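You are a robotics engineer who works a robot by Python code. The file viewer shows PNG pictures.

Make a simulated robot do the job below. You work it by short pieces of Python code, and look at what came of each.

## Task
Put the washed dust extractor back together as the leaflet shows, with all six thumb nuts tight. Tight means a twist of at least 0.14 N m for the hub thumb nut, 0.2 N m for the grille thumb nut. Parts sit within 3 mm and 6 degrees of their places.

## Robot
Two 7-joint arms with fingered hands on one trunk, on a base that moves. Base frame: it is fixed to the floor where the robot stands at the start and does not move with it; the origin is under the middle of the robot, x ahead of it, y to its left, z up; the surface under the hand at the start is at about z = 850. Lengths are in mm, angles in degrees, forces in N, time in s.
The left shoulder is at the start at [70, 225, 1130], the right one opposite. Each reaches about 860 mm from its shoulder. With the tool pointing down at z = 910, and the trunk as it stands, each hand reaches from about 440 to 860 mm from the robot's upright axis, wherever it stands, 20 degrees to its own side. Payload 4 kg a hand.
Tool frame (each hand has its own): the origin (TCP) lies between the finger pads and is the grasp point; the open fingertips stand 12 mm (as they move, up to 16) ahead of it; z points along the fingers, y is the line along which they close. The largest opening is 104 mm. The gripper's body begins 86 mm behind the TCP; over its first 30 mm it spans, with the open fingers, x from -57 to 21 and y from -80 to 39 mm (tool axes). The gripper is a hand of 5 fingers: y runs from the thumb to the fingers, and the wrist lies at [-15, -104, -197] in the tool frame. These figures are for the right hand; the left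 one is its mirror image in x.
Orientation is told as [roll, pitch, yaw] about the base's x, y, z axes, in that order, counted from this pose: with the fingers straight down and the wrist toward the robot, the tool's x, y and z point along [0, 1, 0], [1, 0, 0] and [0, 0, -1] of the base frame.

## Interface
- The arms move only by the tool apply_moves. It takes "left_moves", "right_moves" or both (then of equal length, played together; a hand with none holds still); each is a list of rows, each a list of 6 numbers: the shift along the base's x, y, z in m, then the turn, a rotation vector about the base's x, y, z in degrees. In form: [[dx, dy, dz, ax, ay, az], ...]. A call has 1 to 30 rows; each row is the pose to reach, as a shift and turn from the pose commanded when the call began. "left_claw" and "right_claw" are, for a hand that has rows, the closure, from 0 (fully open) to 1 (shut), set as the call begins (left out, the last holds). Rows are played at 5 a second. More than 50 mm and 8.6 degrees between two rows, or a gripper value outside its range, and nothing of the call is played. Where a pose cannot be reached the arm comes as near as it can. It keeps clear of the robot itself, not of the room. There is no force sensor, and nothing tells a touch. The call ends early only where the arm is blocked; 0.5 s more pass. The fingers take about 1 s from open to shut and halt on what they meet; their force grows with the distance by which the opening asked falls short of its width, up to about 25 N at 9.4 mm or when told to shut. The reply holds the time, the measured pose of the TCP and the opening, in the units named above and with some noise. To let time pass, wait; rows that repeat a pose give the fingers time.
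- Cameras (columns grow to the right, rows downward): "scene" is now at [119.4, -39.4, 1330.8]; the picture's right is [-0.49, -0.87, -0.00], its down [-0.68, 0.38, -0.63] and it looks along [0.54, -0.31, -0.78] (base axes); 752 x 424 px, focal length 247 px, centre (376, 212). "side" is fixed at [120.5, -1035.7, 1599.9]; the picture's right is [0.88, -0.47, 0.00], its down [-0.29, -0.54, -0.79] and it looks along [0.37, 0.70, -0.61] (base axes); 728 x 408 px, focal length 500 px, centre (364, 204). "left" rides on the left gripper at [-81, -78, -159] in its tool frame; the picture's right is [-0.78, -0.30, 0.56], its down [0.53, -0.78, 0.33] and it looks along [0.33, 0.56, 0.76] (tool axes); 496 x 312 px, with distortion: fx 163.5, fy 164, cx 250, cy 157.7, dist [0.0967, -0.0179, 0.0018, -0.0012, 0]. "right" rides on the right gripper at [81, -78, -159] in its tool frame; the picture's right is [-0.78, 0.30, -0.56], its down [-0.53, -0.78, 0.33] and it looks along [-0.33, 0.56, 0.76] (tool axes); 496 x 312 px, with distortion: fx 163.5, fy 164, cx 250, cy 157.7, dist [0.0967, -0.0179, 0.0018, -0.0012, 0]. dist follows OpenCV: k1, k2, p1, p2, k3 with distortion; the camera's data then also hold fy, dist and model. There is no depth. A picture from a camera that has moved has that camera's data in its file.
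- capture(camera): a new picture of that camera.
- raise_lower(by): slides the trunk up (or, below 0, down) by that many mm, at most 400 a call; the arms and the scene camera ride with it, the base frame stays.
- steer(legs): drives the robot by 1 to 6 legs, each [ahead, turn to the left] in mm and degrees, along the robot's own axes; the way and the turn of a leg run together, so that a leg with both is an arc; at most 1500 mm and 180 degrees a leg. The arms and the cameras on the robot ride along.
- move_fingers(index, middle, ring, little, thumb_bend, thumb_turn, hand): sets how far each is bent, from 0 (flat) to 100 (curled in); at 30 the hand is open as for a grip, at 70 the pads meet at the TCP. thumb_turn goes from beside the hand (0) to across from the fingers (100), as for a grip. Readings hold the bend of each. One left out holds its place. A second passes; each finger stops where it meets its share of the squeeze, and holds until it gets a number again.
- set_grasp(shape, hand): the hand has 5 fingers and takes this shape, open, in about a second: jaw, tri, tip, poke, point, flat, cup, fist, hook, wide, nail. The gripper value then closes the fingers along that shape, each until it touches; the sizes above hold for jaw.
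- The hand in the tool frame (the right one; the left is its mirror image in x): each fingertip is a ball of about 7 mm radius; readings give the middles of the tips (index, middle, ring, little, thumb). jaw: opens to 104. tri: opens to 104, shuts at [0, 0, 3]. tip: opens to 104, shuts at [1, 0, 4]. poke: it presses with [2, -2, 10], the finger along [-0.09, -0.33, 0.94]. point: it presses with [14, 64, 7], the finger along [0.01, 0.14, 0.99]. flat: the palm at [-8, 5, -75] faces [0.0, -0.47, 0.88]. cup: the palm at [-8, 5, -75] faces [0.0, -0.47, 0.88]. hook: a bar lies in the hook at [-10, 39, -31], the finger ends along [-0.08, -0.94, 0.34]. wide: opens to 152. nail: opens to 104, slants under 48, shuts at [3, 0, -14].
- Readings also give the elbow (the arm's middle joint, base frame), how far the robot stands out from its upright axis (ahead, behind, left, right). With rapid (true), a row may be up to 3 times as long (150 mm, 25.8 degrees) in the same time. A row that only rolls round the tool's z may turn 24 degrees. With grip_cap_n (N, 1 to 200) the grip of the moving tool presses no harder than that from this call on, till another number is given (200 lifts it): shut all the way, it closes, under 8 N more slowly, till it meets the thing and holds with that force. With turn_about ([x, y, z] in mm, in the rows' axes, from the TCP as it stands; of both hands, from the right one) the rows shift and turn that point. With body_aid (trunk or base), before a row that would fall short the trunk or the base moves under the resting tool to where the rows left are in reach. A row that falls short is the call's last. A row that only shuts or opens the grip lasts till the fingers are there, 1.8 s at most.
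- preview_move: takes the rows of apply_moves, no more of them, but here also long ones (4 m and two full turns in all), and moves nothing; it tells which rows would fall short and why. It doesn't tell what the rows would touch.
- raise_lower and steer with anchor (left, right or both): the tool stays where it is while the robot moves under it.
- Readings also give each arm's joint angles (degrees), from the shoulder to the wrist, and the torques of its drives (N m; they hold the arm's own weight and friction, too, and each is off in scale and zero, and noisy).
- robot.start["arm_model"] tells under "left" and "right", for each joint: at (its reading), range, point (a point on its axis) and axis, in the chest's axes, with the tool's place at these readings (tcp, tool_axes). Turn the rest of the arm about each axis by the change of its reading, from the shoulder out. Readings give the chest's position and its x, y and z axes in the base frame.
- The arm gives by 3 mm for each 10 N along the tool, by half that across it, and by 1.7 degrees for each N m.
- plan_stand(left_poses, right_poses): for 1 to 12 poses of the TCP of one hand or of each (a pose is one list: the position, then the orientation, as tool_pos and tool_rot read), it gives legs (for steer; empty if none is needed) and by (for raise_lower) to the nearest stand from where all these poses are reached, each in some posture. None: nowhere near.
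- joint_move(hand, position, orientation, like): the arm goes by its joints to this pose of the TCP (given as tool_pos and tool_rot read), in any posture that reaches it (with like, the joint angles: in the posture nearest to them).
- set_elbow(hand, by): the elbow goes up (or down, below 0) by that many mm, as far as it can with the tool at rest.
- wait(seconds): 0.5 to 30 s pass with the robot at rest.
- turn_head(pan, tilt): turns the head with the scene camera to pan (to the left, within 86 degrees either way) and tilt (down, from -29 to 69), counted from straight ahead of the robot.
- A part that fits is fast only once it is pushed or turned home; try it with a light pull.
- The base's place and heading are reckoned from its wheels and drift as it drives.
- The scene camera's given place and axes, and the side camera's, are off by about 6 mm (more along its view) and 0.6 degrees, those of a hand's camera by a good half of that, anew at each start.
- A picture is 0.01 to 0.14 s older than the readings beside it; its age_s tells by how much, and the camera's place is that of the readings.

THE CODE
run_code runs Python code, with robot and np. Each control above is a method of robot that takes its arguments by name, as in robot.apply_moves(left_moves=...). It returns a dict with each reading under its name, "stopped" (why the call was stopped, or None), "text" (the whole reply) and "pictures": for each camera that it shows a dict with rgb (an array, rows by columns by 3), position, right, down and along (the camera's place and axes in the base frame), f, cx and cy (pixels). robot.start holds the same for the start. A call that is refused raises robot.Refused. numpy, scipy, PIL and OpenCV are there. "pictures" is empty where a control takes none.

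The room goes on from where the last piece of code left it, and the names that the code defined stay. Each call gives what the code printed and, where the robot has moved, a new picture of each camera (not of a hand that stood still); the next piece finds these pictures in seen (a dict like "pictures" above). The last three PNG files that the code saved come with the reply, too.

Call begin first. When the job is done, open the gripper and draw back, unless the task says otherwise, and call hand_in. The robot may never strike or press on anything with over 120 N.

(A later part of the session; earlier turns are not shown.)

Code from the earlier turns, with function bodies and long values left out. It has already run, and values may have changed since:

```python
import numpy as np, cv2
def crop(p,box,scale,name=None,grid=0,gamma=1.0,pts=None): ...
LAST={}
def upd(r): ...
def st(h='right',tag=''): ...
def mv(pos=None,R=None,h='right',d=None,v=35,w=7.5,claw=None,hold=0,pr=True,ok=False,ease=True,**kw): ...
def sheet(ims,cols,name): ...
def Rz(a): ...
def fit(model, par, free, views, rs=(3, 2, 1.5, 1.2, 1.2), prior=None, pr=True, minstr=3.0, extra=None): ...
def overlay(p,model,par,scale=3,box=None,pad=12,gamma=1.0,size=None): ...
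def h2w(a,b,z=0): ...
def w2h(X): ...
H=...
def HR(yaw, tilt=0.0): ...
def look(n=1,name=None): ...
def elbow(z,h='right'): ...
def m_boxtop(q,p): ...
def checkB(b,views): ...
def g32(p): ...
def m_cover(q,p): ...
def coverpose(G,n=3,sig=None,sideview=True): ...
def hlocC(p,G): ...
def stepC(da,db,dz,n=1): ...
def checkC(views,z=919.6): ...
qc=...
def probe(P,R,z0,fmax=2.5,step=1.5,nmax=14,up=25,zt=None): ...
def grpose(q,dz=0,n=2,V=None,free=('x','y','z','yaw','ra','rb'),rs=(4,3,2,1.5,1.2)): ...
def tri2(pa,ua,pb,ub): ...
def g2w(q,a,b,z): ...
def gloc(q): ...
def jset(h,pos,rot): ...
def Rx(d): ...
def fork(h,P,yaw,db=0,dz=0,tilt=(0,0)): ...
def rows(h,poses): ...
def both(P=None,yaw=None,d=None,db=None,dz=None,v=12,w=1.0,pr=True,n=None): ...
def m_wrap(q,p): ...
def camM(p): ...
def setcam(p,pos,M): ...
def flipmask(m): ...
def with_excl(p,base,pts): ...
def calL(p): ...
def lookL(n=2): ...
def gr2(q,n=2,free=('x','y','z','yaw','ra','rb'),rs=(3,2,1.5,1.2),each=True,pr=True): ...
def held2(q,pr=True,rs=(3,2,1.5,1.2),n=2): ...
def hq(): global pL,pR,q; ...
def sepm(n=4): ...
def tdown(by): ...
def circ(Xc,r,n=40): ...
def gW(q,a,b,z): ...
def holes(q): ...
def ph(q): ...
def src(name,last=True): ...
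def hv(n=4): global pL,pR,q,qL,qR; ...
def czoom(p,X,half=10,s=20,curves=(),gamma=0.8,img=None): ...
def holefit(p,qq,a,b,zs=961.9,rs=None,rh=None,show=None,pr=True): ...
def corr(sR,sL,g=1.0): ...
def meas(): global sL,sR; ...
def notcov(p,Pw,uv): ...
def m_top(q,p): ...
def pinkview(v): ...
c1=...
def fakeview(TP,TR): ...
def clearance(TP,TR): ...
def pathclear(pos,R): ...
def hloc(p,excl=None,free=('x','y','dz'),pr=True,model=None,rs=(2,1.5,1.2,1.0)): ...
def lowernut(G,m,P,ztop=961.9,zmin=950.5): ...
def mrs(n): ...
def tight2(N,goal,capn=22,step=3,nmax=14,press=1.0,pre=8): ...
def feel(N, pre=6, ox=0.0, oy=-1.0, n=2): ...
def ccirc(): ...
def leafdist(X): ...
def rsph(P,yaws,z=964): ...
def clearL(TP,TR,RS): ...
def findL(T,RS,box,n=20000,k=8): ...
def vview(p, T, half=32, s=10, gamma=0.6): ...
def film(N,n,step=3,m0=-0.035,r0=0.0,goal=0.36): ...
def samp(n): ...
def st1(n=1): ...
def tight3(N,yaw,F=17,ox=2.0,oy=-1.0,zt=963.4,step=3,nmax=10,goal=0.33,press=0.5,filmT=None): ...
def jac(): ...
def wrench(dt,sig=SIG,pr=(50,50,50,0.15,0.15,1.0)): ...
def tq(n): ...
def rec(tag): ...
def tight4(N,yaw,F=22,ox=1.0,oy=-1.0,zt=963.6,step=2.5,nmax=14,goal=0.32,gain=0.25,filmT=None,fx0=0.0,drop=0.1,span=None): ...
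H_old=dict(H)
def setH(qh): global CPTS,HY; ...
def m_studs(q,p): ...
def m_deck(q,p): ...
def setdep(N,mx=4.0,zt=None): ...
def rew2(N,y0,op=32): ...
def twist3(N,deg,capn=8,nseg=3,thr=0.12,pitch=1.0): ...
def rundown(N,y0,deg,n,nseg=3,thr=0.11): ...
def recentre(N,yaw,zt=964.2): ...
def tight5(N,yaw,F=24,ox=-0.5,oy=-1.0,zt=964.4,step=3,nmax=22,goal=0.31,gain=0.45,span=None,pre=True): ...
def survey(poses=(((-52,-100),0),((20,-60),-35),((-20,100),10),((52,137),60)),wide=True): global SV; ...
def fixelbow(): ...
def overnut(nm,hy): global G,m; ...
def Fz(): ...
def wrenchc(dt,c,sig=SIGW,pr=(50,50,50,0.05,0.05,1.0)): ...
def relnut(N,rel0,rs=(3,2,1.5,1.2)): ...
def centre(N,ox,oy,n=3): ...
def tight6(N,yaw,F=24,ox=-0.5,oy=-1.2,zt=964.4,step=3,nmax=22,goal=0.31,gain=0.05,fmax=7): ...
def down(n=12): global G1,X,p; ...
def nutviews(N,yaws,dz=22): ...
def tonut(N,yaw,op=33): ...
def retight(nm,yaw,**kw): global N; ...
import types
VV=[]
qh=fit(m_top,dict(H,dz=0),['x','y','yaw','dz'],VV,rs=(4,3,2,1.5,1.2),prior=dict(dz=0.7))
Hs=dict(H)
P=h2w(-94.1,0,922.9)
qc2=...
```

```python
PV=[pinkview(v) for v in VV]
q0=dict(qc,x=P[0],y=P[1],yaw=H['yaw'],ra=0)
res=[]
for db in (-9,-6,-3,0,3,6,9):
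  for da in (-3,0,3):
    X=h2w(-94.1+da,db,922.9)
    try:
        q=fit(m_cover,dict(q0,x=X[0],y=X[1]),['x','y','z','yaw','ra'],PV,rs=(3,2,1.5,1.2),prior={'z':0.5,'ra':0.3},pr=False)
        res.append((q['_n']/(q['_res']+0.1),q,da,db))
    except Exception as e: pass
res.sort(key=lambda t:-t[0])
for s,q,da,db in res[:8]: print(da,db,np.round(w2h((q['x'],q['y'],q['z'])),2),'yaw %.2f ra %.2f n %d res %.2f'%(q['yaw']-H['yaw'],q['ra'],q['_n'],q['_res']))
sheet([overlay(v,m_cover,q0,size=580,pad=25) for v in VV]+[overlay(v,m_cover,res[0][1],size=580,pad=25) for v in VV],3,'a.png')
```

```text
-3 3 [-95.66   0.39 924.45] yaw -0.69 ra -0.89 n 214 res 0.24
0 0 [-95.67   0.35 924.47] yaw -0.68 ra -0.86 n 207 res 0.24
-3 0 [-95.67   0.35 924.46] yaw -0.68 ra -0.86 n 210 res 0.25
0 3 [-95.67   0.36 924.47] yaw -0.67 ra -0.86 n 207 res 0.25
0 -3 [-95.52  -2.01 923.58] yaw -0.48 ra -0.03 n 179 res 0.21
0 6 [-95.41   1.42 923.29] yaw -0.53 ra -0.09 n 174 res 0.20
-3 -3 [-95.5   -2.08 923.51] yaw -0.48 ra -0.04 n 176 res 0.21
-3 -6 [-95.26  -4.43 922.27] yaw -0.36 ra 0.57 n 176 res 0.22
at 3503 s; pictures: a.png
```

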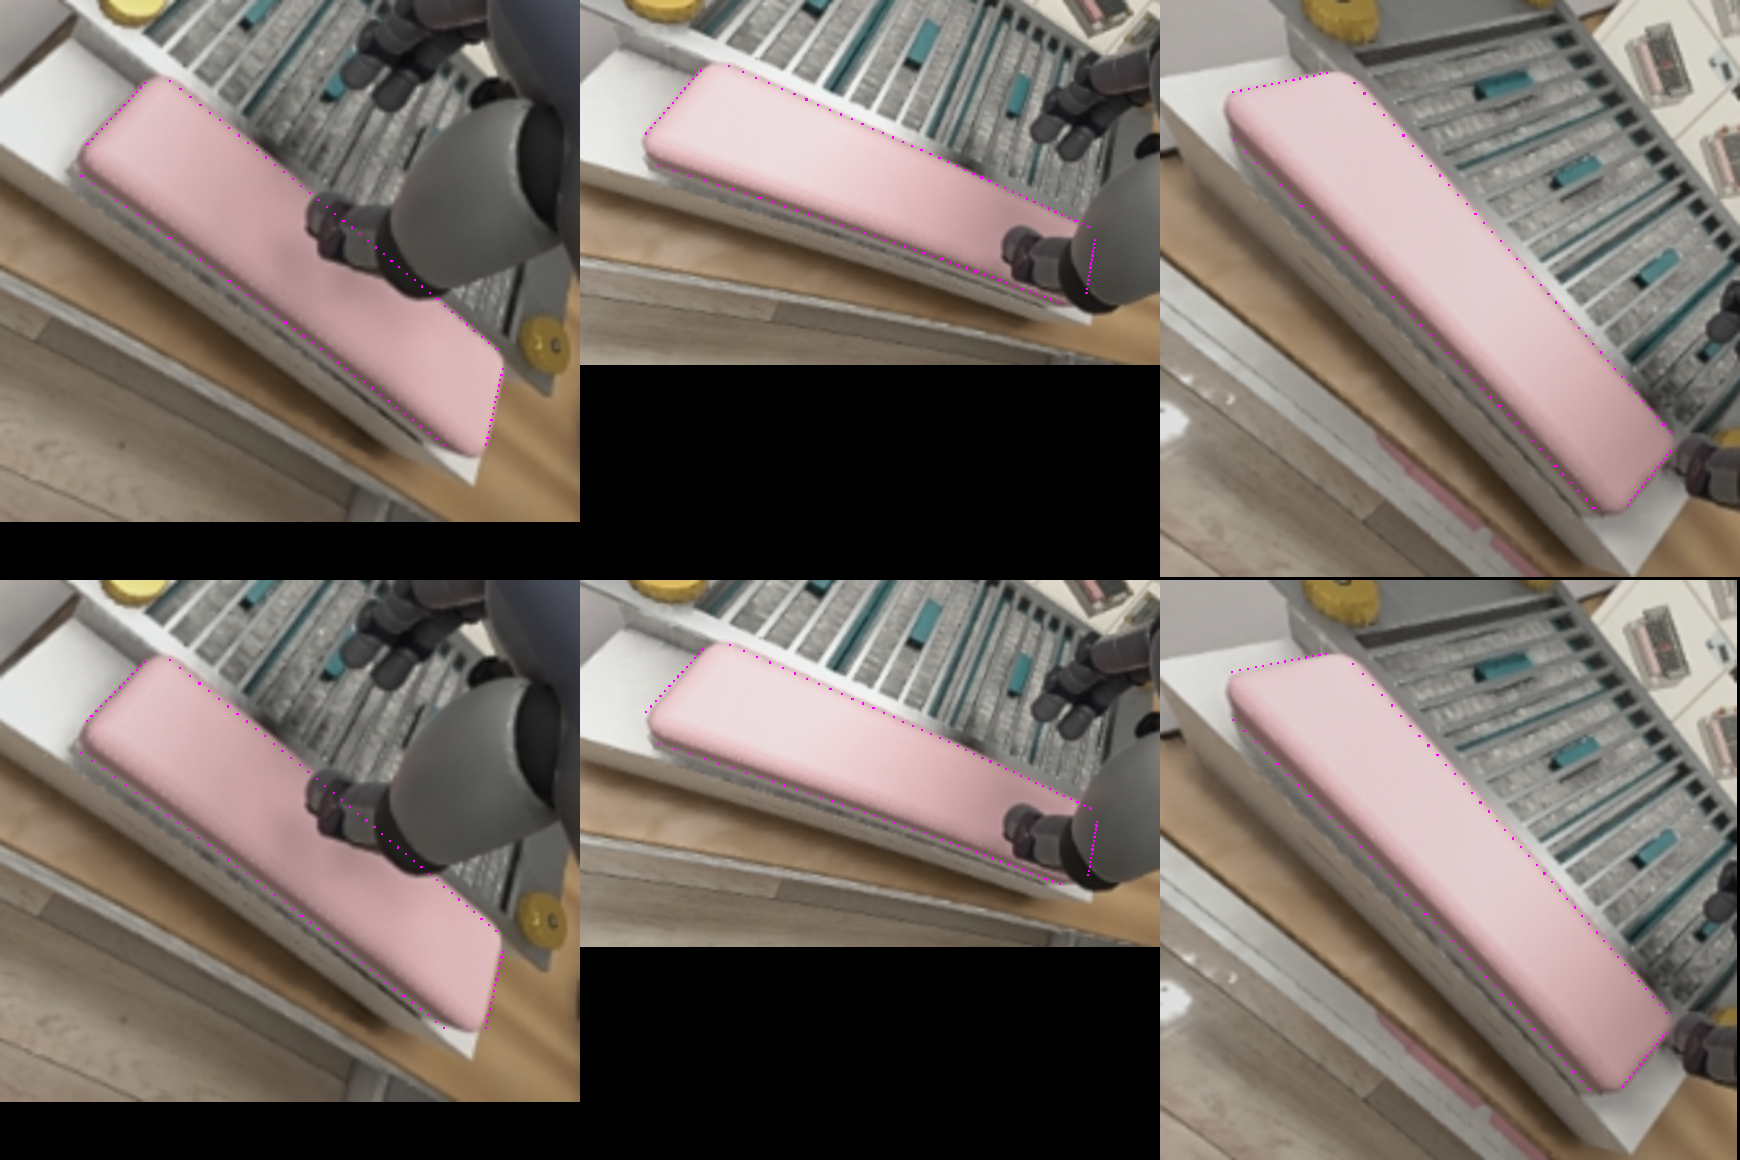

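```python
print(src('edgefind')[-1][1]); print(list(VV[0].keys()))
sheet([crop(v,(0,0,496,312),1.7) for v in PV],2,'a.png')
```

```text
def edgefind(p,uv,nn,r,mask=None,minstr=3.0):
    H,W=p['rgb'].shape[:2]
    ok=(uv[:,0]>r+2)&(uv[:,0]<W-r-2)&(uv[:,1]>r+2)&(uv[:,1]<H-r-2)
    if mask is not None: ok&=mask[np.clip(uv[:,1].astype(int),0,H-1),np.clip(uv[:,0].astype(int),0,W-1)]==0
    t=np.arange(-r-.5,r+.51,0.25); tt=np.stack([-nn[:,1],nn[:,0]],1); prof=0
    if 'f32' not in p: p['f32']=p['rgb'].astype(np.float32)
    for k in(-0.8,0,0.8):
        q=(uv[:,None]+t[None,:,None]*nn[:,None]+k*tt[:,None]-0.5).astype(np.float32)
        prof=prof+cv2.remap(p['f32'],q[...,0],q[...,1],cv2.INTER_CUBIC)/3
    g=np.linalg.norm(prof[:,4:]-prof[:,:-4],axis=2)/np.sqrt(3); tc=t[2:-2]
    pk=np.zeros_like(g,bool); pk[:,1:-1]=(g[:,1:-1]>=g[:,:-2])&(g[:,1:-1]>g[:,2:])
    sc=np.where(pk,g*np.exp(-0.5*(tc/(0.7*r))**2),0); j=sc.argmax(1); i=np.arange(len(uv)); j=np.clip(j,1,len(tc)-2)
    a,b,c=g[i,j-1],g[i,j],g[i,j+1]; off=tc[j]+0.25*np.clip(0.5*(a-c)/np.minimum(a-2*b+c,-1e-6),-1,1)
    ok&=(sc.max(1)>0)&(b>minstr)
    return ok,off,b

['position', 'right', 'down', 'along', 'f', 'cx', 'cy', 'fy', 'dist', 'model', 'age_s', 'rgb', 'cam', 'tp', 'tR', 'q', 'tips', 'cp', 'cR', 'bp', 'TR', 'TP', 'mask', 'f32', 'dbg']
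at 3503 s; pictures: a.png
```

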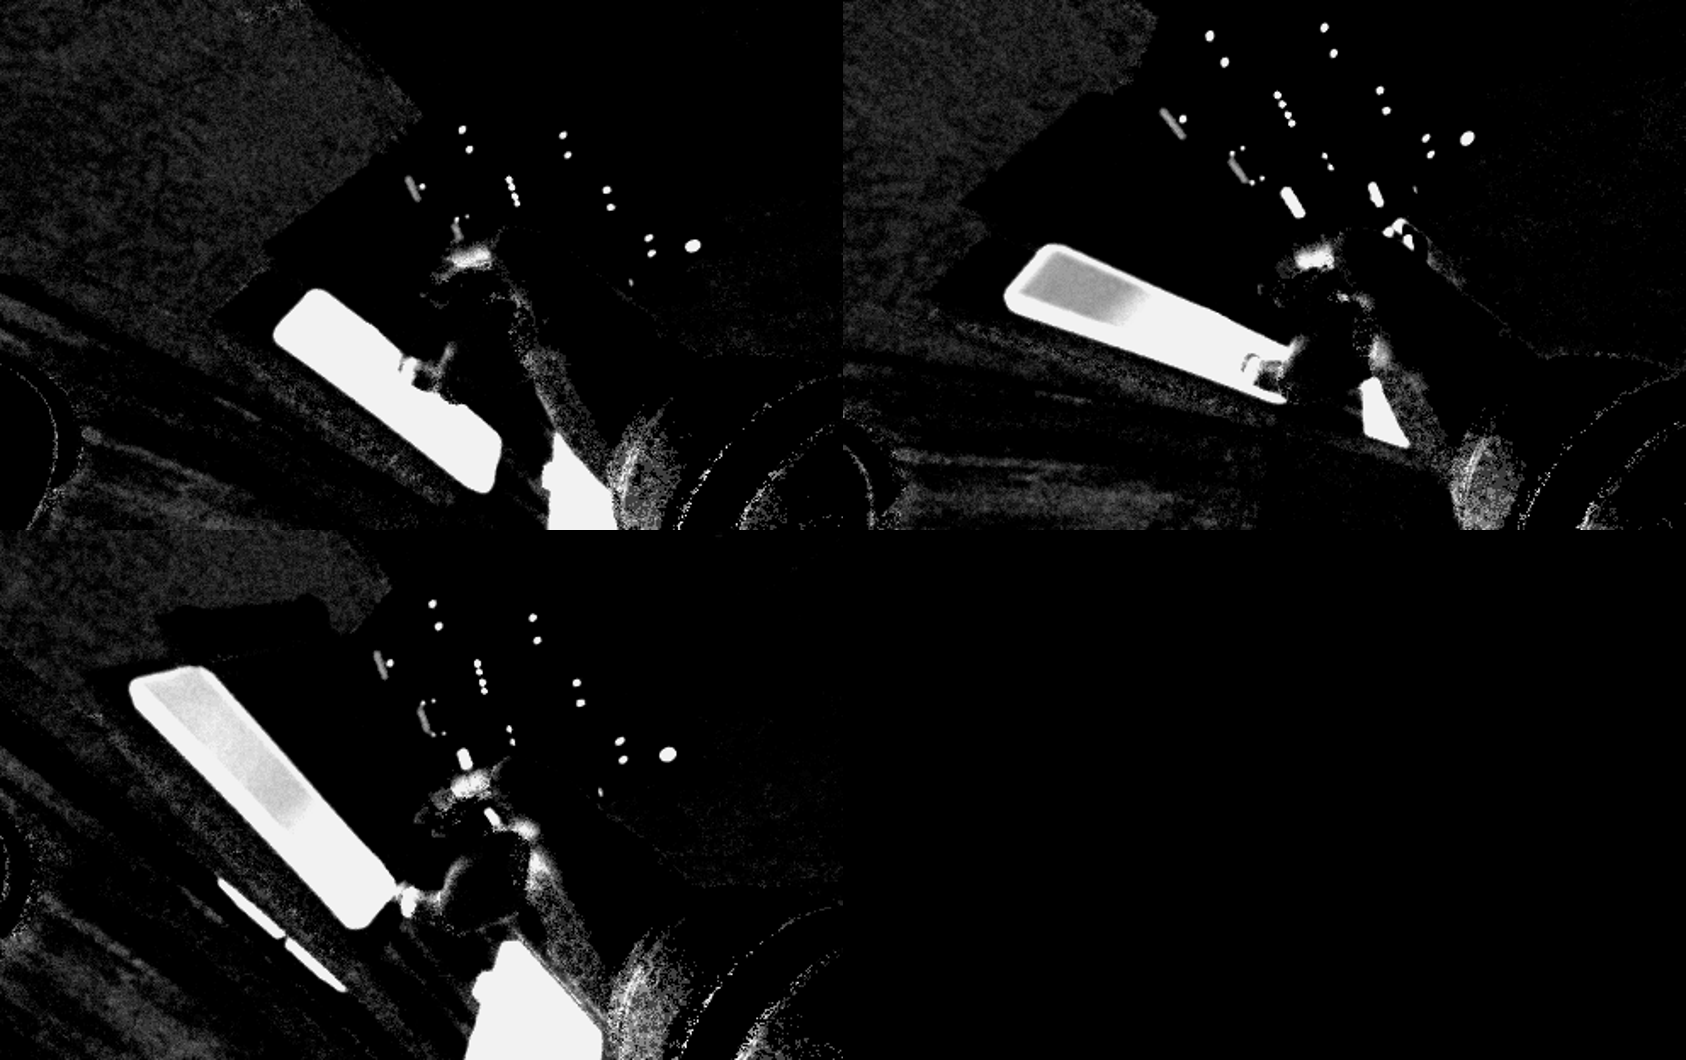

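```python
def rep_(q): print('   ->',np.round(w2h((q['x'],q['y'],q['z'])),2),'yaw %.2f'%(q['yaw']-H['yaw']))
rep_(fit(m_cover,q0,['x','y','z','yaw','ra'],VV,rs=(2,1.5,1.2),prior={'z':1.0,'ra':1}))
rep_(fit(m_cover,dict(q0,ha=23.5,hb=110.2,hs=23.5),['x','y','yaw','ha','hb'],PV,rs=(3,2,1.5,1.2)))
rep_(fit(m_cover,dict(q0,ha=23.5,hb=110.2,hs=23.5),['x','y','z','ra','yaw','ha','hb'],PV,rs=(3,2,1.5,1.2),prior={'z':1.0,'ra':1}))
print('earlier',np.round(Rz(H_old['yaw']).T@np.array([c1['x']-H_old['x'],c1['y']-H_old['y'],0]),2),np.round(Rz(H_old['yaw']).T@np.array([qc['x']-H_old['x'],qc['y']-H_old['y'],0]),2),qc['yaw']-H_old['yaw'])
print(H['x'],H['y'],H['yaw'],Hs['x'],Hs['y'],Hs['yaw'])
sheet([overlay(v,m_top,dict(qh),size=850,pad=20) for v in VV],2,'a.png')
```

```text
x=350.49(0.05) y=-483.45(0.07) z=923.84(0.14) yaw=-10.45(0.05) ra=0.54(0.11) n 264 res 0.26
   -> [-94.85  -0.23 923.84] yaw -0.45
x=351.15(0.05) y=-484.10(0.08) yaw=-10.48(0.04) ha=23.58(0.05) hb=110.37(0.08) n 269 res 0.28
   -> [-94.08  -0.76 922.9 ] yaw -0.48
x=351.14(0.08) y=-483.95(0.10) z=923.00(0.24) ra=-0.37(0.13) yaw=-10.59(0.05) ha=23.57(0.05) hb=110.29(0.15) n 270 res 0.28
   -> [-94.12  -0.62 923.  ] yaw -0.59
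earlier [-94.13  -0.33   0.  ] [-94.53   0.03   0.  ] -0.45236561400300346
443.93636706375173 -499.680614584673 -9.996895385894977 443.3909126627732 -500.56840905746685 -10.0188365479794
at 3503 s; pictures: a.png
```

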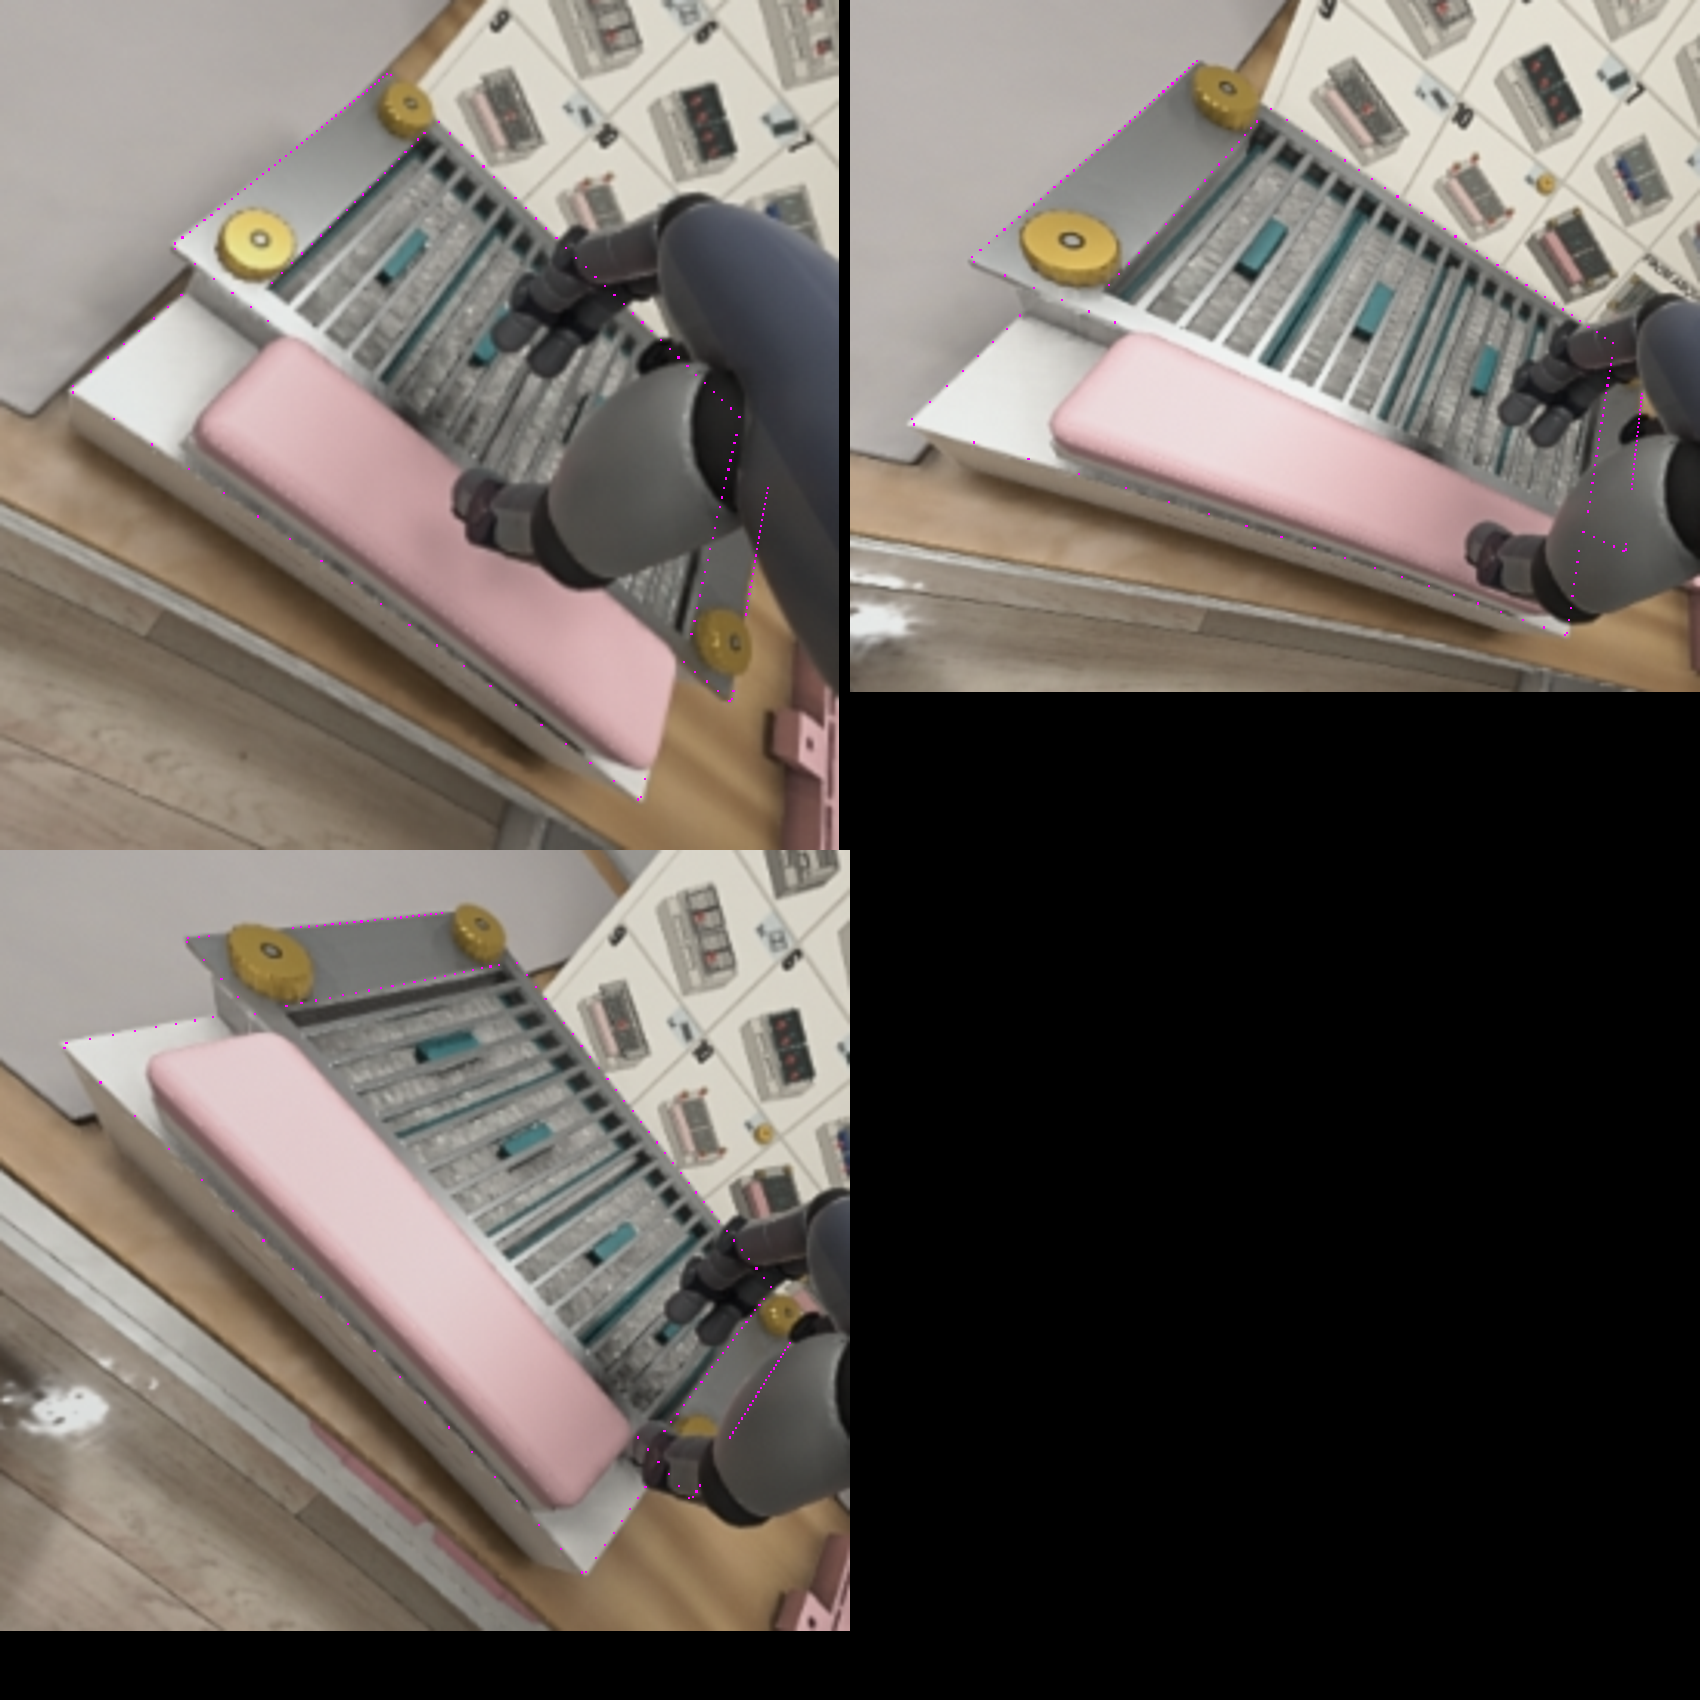

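```python
mv((None,None,1070),pr=False,v=20)
mv((450,-420,1100),HR(5),v=30,pr=False); elbow(1130)
mv((440,-250,1130),HR(10),v=30,claw=0.0,grip_cap_n=200); 
mv(h='left',claw=0.0,hold=3)
r=upd(robot.wait(seconds=2)); print(LAST['right_opening'],LAST['left_opening'],LAST['right_elbow'],LAST['right_joint angles'])
s=robot.capture(camera='side')['pictures']['side']; c=robot.capture(camera='scene')['pictures']['scene']
sheet([crop(s,(270,110,690,408),2.1),crop(c,(360,70,560,270),3.2)],2,'a.png')
```

```text
elbow [87.0, -512.0, 1136.1] r pos [ 450.2 -420.2 1098. ] rot [0.1, -0.1, 5.0] dev [ 0.2 -0.2 -2. ] [ 0.11 -0.09  0.  ] open 38.4 q [0, 59, 22, 120, 62, -86, 11] 
 r pos [ 440.  -249.7 1130.3] rot [-0.2, -0.1, 9.9] dev [0.  0.3 0.3] [-0.18 -0.13 -0.1 ] open 104.1 q [33, 52, -15, 136, 55, -101, 37] 
 l pos [ 469.5  438.8 1149.2] rot [0.1, 0.1, 0.0] dev [-0.5 -1.2 -0.8] [ 0.1  0.1 -0. ] open 93.5 q [46, 94, -40, 115, 80, -62, 26] 
104.1 93.5 [197.0, -479.8, 1138.0] [32.6, 52.3, -14.5, 136.0, 54.8, -100.7, 37.2]
at 3518 s; pictures: scene, right, left, side, a.png
```

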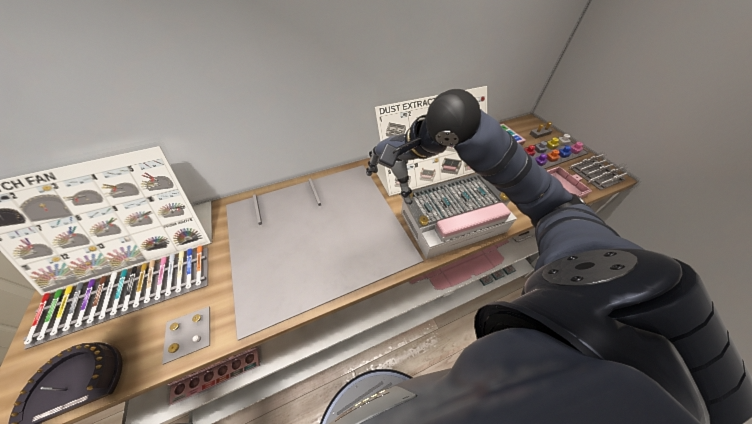

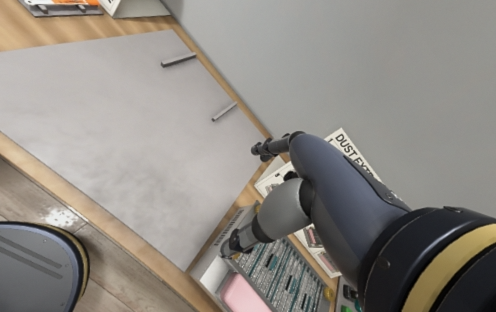

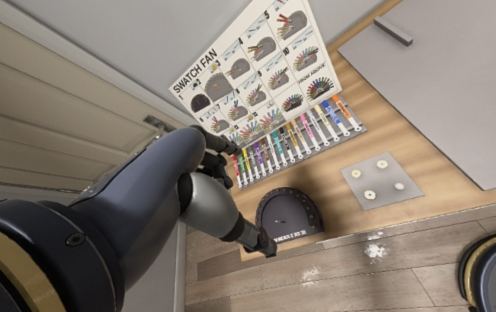

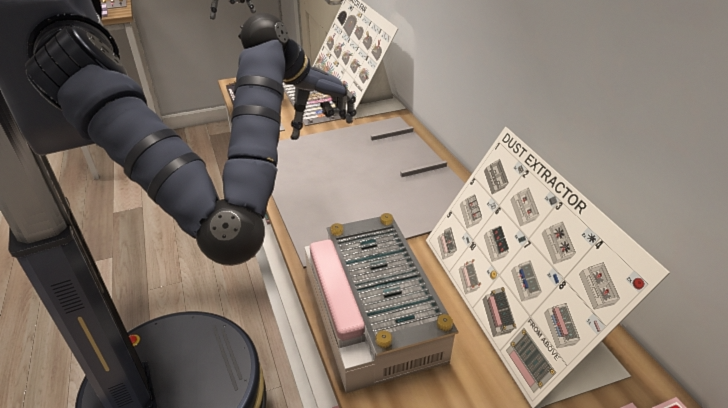

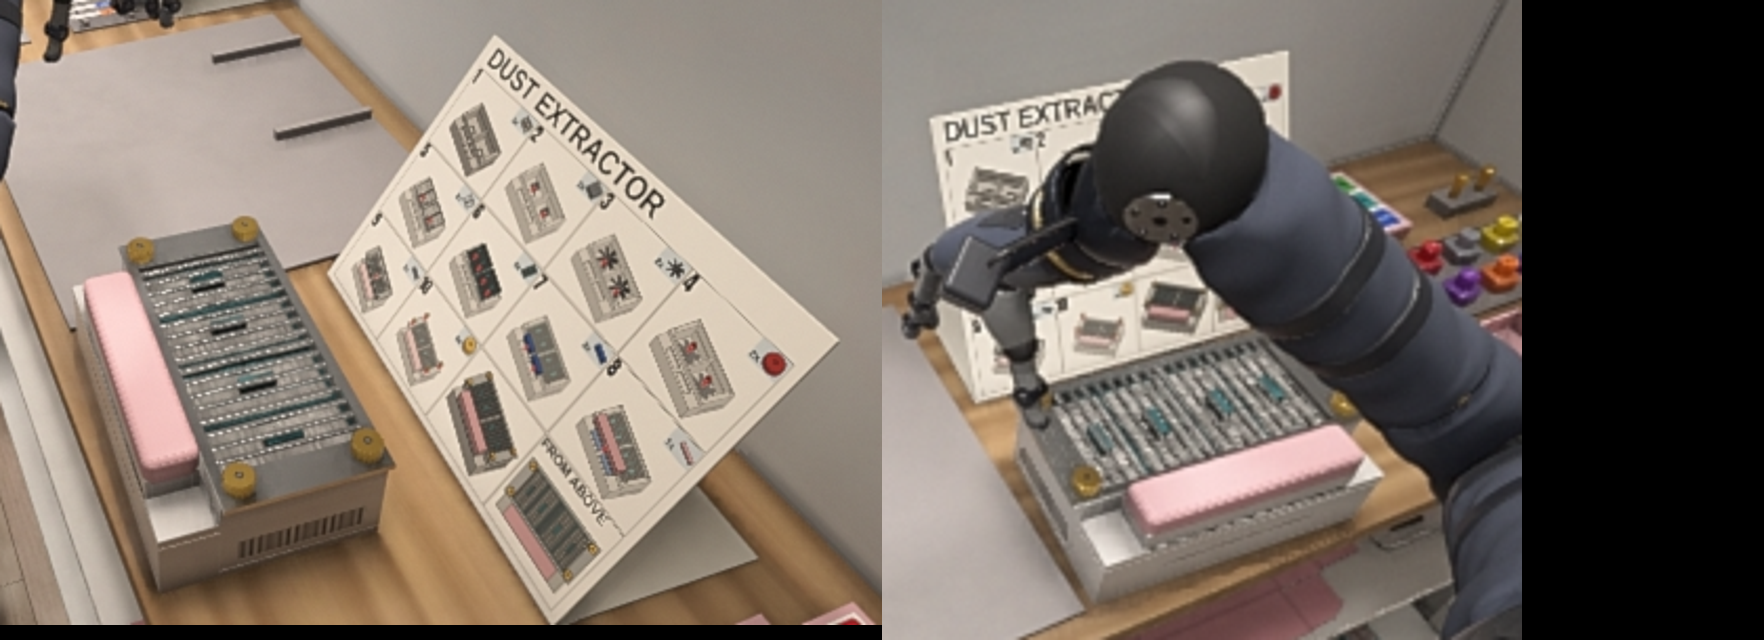

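Request:
hand_in()

```text
Handed in.
```

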